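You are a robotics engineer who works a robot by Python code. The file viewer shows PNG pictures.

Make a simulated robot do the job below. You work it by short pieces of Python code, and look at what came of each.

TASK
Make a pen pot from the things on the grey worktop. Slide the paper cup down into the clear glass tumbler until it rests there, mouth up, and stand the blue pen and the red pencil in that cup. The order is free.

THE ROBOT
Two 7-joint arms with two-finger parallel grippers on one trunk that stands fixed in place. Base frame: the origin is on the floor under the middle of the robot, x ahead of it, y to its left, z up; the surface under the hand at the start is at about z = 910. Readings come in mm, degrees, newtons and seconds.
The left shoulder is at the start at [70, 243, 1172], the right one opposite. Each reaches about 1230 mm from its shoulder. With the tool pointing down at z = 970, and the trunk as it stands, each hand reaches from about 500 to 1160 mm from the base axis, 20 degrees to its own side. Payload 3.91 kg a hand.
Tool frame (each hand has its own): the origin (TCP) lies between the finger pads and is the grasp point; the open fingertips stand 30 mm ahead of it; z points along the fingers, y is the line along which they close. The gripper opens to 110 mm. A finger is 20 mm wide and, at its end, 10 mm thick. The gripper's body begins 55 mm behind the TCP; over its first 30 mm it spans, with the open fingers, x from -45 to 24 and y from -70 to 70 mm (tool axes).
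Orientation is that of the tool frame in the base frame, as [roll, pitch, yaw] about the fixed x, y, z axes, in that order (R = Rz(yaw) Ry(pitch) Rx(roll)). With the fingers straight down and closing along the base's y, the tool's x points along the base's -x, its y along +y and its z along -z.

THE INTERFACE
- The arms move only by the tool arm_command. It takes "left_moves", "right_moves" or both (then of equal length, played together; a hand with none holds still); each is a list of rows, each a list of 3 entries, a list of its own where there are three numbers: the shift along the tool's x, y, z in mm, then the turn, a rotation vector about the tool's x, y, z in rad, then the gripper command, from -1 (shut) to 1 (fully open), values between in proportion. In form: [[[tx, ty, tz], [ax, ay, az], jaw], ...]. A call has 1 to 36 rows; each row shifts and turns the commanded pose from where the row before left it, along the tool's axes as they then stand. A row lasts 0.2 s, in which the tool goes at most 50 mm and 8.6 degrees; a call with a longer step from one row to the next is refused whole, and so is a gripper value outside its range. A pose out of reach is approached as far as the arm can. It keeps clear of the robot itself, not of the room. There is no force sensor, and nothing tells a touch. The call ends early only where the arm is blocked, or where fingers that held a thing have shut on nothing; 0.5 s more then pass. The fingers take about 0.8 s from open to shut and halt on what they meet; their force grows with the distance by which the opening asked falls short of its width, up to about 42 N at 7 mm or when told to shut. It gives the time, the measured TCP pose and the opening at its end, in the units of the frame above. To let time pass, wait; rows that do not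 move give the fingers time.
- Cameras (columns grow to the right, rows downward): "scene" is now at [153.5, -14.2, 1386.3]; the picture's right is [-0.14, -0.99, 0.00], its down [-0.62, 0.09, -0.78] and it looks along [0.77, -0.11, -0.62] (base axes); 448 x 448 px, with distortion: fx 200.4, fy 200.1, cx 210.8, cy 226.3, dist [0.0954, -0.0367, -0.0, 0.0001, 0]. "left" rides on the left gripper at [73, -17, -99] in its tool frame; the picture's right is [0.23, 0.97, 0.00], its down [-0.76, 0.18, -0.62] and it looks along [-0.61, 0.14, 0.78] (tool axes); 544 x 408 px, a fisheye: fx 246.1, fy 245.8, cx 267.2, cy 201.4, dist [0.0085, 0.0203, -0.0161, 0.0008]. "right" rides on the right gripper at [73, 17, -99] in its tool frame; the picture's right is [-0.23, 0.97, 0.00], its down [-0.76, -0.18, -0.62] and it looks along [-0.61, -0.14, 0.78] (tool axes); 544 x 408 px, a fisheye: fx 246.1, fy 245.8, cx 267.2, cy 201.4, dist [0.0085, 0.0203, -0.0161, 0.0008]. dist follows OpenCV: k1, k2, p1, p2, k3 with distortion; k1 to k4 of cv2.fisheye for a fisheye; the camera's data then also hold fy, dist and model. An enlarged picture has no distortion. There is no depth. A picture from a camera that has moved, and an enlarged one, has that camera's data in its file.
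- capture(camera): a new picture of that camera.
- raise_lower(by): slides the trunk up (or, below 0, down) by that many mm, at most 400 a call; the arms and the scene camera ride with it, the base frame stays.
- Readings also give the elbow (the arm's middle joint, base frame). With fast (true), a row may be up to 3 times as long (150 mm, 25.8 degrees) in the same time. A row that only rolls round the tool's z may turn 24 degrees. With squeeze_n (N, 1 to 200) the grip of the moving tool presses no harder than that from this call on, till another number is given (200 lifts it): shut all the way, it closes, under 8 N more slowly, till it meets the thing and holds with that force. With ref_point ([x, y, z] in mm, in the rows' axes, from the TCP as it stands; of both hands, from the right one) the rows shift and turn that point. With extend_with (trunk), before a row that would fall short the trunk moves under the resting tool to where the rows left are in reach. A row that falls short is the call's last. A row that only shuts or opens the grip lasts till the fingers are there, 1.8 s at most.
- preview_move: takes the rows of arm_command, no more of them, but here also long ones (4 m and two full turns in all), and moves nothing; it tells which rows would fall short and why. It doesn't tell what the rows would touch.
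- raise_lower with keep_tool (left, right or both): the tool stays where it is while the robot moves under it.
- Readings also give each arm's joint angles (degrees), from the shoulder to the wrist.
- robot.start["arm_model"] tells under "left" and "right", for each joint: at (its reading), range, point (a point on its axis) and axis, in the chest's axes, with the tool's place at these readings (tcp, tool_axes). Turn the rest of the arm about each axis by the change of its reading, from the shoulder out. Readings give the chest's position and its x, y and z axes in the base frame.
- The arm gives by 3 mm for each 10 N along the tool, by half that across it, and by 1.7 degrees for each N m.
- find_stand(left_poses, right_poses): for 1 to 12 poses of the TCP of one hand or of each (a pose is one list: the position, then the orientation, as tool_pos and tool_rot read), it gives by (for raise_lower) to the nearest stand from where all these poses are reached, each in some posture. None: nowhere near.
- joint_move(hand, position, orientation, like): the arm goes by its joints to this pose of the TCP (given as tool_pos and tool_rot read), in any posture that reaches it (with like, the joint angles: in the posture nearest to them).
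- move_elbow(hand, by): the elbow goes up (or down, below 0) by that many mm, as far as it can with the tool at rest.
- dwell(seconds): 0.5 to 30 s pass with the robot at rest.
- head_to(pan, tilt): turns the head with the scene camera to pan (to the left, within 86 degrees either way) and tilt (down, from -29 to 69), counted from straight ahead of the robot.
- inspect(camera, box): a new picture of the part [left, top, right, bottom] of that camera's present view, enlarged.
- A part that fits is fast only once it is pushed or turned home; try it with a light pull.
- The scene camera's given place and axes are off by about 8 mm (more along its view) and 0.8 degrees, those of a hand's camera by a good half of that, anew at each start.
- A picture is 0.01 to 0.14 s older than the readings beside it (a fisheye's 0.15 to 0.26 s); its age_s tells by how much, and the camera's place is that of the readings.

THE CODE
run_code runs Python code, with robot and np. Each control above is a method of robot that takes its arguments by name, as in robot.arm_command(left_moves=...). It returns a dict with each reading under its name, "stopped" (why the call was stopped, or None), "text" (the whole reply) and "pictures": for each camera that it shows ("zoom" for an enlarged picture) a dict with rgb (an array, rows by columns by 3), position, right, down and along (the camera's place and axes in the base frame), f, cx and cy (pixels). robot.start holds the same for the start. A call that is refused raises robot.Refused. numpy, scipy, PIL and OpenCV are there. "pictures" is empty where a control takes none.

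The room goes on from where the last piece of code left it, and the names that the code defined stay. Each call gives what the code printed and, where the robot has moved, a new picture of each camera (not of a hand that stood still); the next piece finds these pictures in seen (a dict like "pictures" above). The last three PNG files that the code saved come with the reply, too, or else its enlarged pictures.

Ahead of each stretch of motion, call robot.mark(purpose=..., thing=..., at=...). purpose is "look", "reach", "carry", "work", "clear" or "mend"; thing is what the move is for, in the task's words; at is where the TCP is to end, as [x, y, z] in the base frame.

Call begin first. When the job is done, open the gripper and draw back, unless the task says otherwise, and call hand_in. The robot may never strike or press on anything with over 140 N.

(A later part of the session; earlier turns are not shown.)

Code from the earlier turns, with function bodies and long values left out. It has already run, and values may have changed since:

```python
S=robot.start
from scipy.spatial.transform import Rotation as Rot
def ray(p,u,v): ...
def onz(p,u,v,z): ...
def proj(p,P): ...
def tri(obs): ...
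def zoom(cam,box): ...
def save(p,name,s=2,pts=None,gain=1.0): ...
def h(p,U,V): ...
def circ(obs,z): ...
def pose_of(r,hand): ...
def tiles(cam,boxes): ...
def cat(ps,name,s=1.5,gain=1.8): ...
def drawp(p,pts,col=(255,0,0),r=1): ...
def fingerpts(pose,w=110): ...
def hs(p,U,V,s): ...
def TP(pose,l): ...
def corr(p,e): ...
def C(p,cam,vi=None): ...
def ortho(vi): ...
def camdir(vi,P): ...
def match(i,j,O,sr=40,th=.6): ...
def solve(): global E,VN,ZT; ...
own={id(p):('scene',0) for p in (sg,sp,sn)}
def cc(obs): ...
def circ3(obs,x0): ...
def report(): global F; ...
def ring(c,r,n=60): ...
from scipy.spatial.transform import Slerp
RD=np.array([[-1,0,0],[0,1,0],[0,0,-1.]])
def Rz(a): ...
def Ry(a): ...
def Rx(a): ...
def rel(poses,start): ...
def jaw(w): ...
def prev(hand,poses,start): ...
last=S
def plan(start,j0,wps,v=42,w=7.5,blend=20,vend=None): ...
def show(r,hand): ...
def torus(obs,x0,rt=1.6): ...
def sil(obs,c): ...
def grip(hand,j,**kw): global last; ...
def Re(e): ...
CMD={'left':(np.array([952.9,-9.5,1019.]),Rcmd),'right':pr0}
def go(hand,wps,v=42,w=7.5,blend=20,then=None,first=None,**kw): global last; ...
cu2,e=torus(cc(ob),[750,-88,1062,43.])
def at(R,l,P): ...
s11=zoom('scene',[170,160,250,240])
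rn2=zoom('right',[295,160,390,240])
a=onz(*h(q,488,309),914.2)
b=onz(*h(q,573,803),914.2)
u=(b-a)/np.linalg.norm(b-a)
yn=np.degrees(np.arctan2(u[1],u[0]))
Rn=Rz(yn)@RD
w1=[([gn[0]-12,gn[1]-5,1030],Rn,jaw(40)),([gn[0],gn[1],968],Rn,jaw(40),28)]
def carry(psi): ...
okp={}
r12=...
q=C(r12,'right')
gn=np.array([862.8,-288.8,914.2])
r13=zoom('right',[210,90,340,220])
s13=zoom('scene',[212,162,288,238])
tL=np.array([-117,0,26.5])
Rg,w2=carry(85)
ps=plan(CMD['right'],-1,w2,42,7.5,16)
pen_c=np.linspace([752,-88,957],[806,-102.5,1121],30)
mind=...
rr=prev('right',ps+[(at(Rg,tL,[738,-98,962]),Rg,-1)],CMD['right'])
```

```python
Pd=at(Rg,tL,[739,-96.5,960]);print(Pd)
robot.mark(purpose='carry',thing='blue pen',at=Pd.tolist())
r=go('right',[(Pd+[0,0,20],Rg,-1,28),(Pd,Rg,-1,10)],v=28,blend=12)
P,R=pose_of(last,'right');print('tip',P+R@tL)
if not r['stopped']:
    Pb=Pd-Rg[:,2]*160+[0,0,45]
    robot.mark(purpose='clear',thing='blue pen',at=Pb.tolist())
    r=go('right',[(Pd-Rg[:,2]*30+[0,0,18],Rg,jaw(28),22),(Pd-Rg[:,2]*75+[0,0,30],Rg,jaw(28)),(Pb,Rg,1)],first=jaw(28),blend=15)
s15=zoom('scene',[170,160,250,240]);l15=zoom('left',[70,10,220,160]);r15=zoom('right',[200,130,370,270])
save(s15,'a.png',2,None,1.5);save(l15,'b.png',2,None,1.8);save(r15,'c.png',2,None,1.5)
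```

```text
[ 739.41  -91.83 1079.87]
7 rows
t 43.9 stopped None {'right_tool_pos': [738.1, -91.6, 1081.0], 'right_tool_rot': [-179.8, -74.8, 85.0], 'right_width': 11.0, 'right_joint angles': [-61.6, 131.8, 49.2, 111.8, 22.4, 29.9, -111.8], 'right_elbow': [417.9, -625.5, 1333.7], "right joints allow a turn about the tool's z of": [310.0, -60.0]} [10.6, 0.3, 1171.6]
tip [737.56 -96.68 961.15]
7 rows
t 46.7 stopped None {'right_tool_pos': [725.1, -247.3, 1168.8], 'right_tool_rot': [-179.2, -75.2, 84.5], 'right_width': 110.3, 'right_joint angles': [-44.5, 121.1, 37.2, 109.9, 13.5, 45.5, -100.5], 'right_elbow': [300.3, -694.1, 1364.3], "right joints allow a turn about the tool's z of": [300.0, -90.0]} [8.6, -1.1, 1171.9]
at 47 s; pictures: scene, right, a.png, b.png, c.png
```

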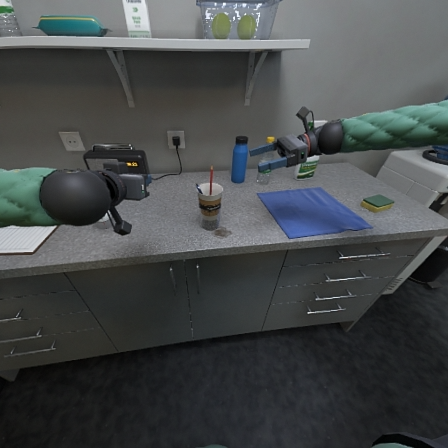

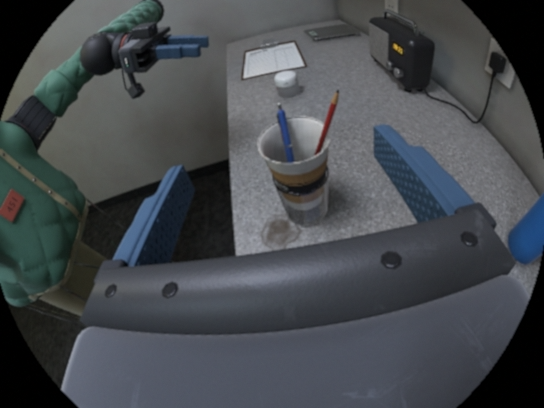

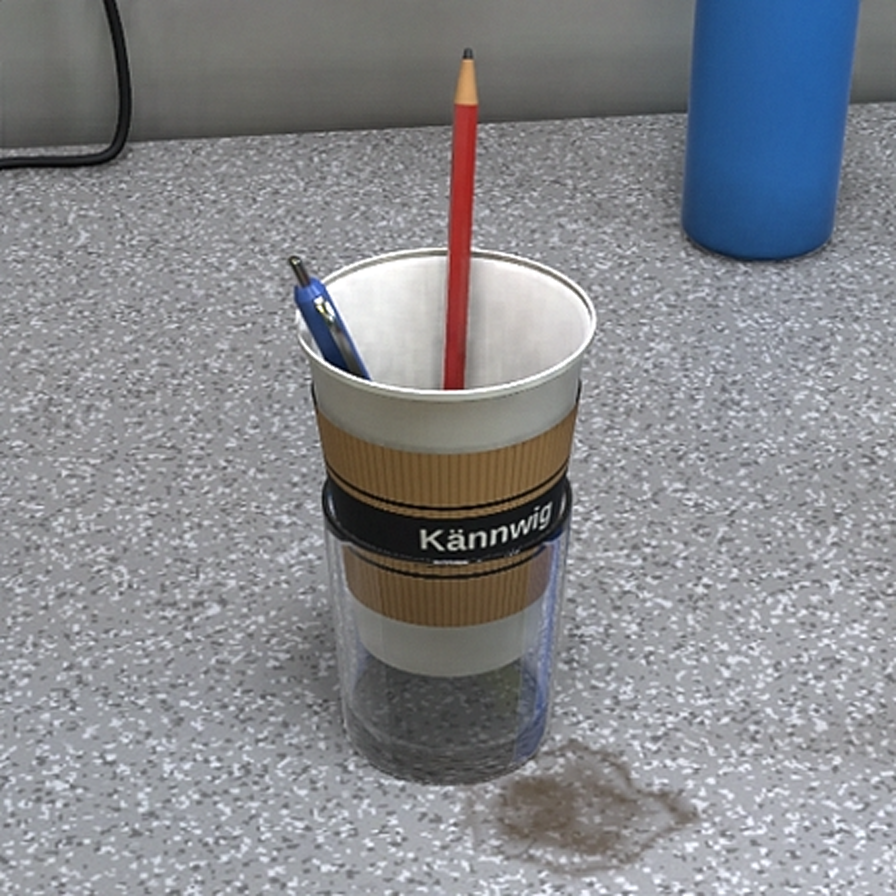

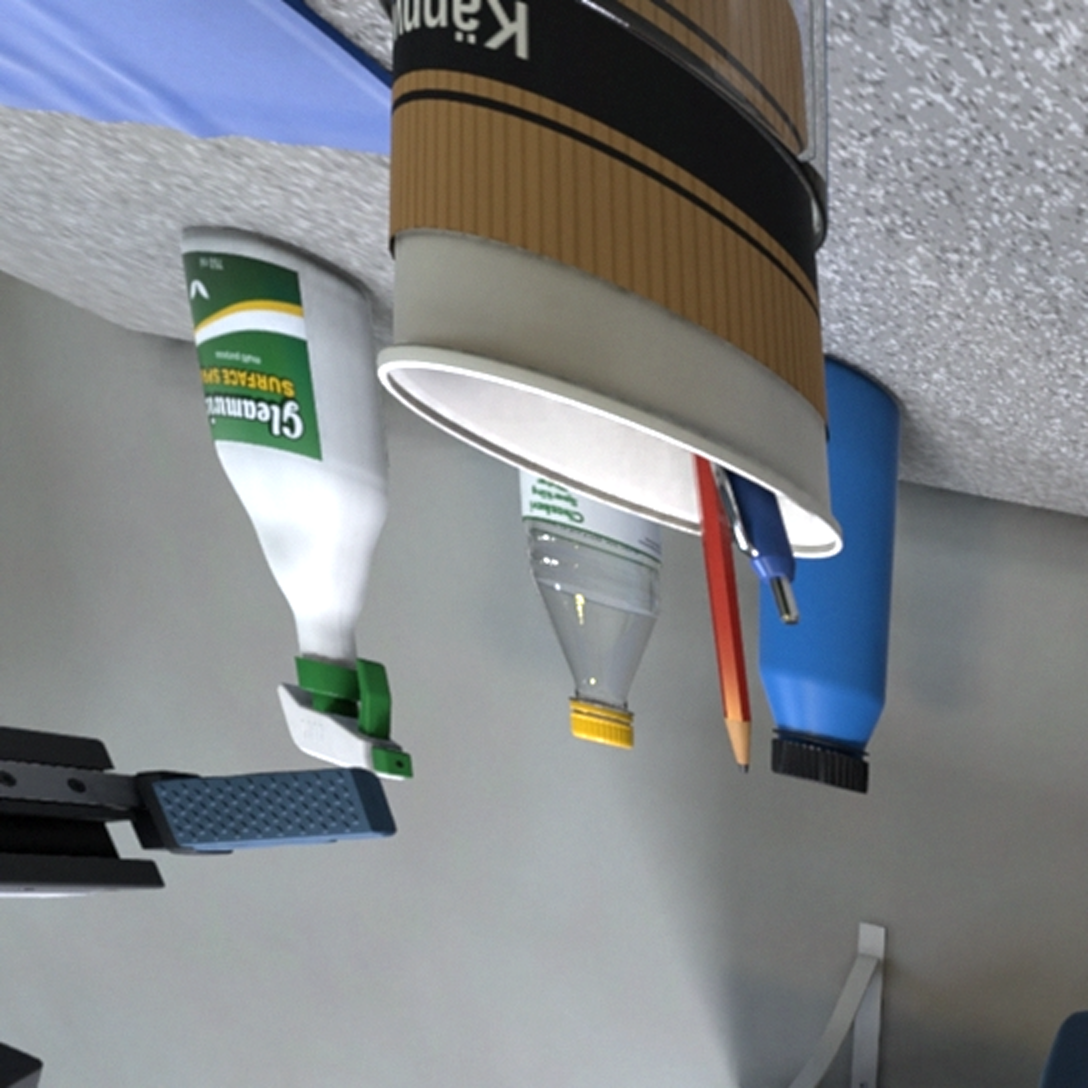

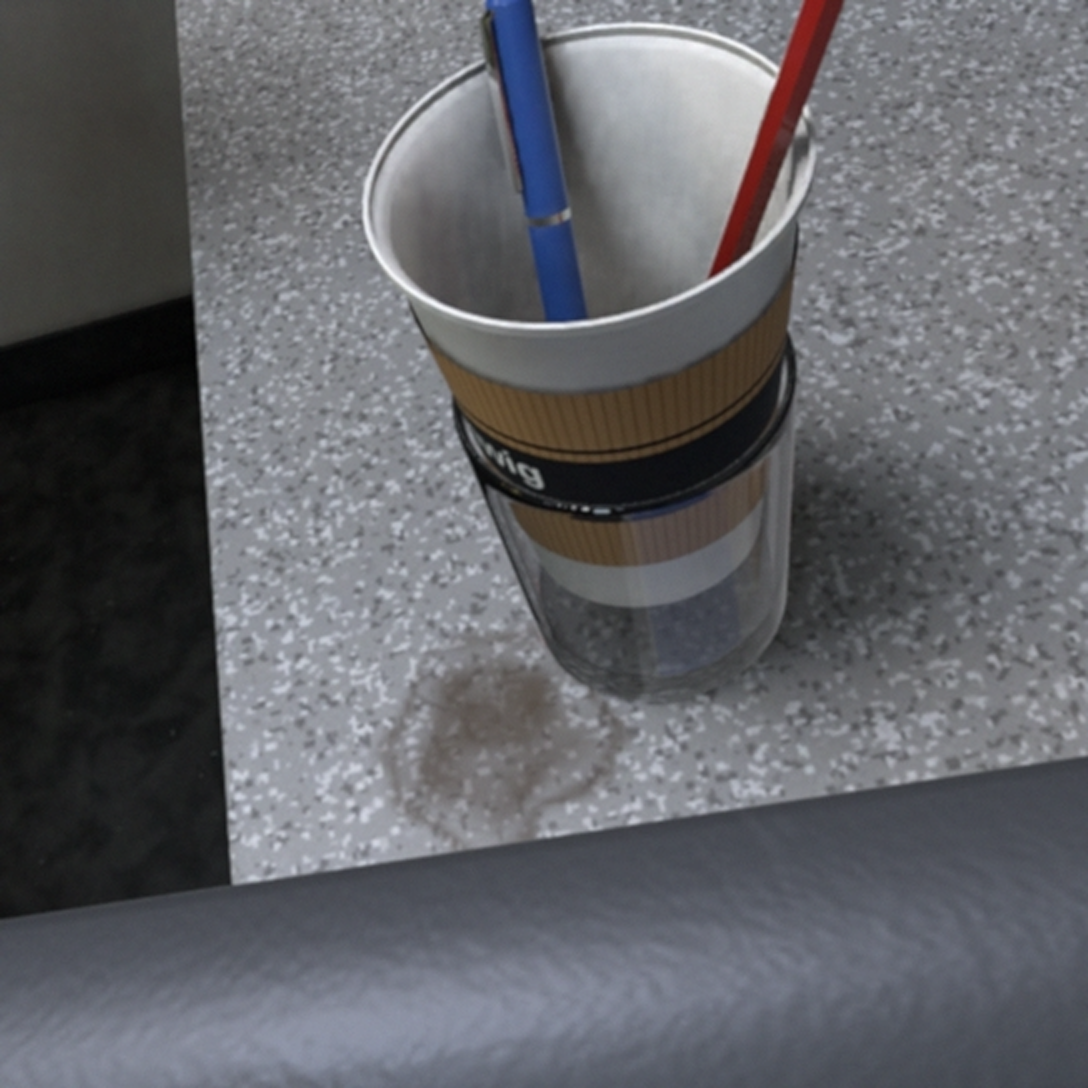

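```python
own.update({id(s15):('scene',),id(r15):('right',),id(l15):('left',)})
ob=[h(s15,*q) for q in [(597,318),(445,400),(500,252),(360,255),(340,378),(560,374)]]+[h(r15,*q) for q in [(362,205),(817,150),(640,22),(540,334),(420,98),(740,43),(700,297),(410,296)]]+[h(l15,*q) for q in [(377,368),(843,540),(800,558)]]
print('cup rim',torus(cc(ob),[750,-88,1062,43.]))
print('pen top',tri(cc([h(s15,294,260),h(l15,790,621)])),'pencil top',tri(cc([h(s15,467,48),h(l15,745,772)])))
f=robot.capture(camera='scene')['pictures']['scene']
cat([S['pictures']['scene'],f],'a.png',2,1.2)
```

```text
cup rim (array([ 749.77,  -86.47, 1062.77,   43.81]), np.float64(1.668885570450271))
pen top (array([ 744.56,  -42.79, 1087.36]), [0.8382841010374881, 0.8382841010378607]) pencil top (array([ 804.17, -101.2 , 1123.41]), [0.48181923564366097, 0.48181923564375684])
at 47 s; pictures: a.png
```

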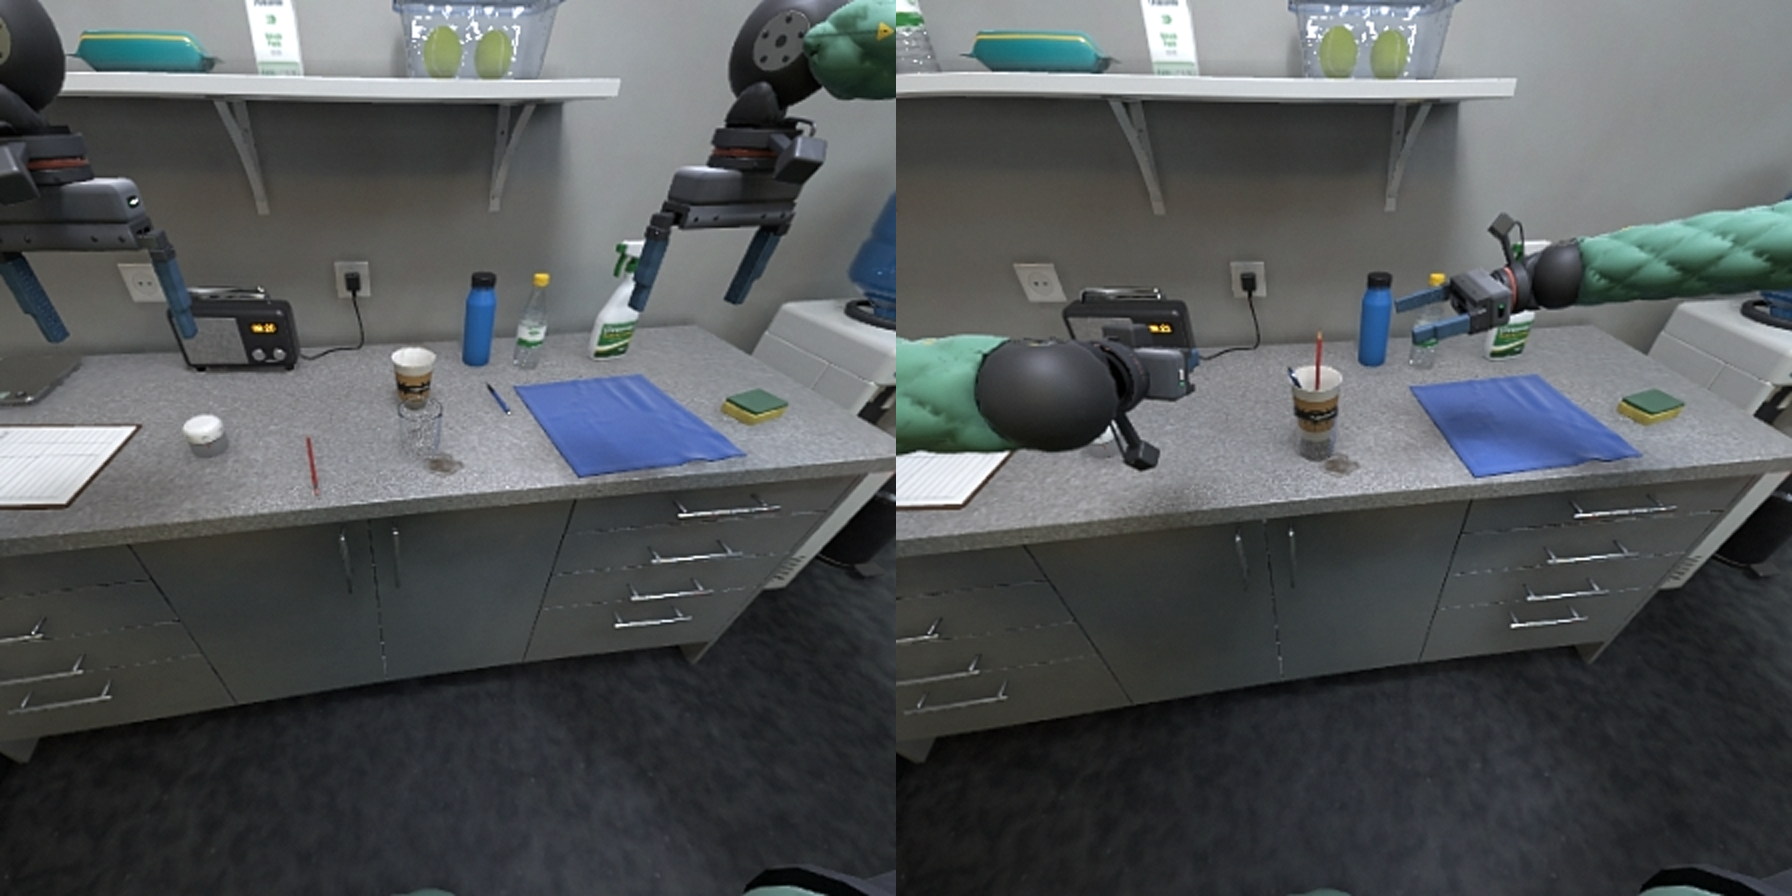

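Request:
hand_in()

```text
Handed in.
```

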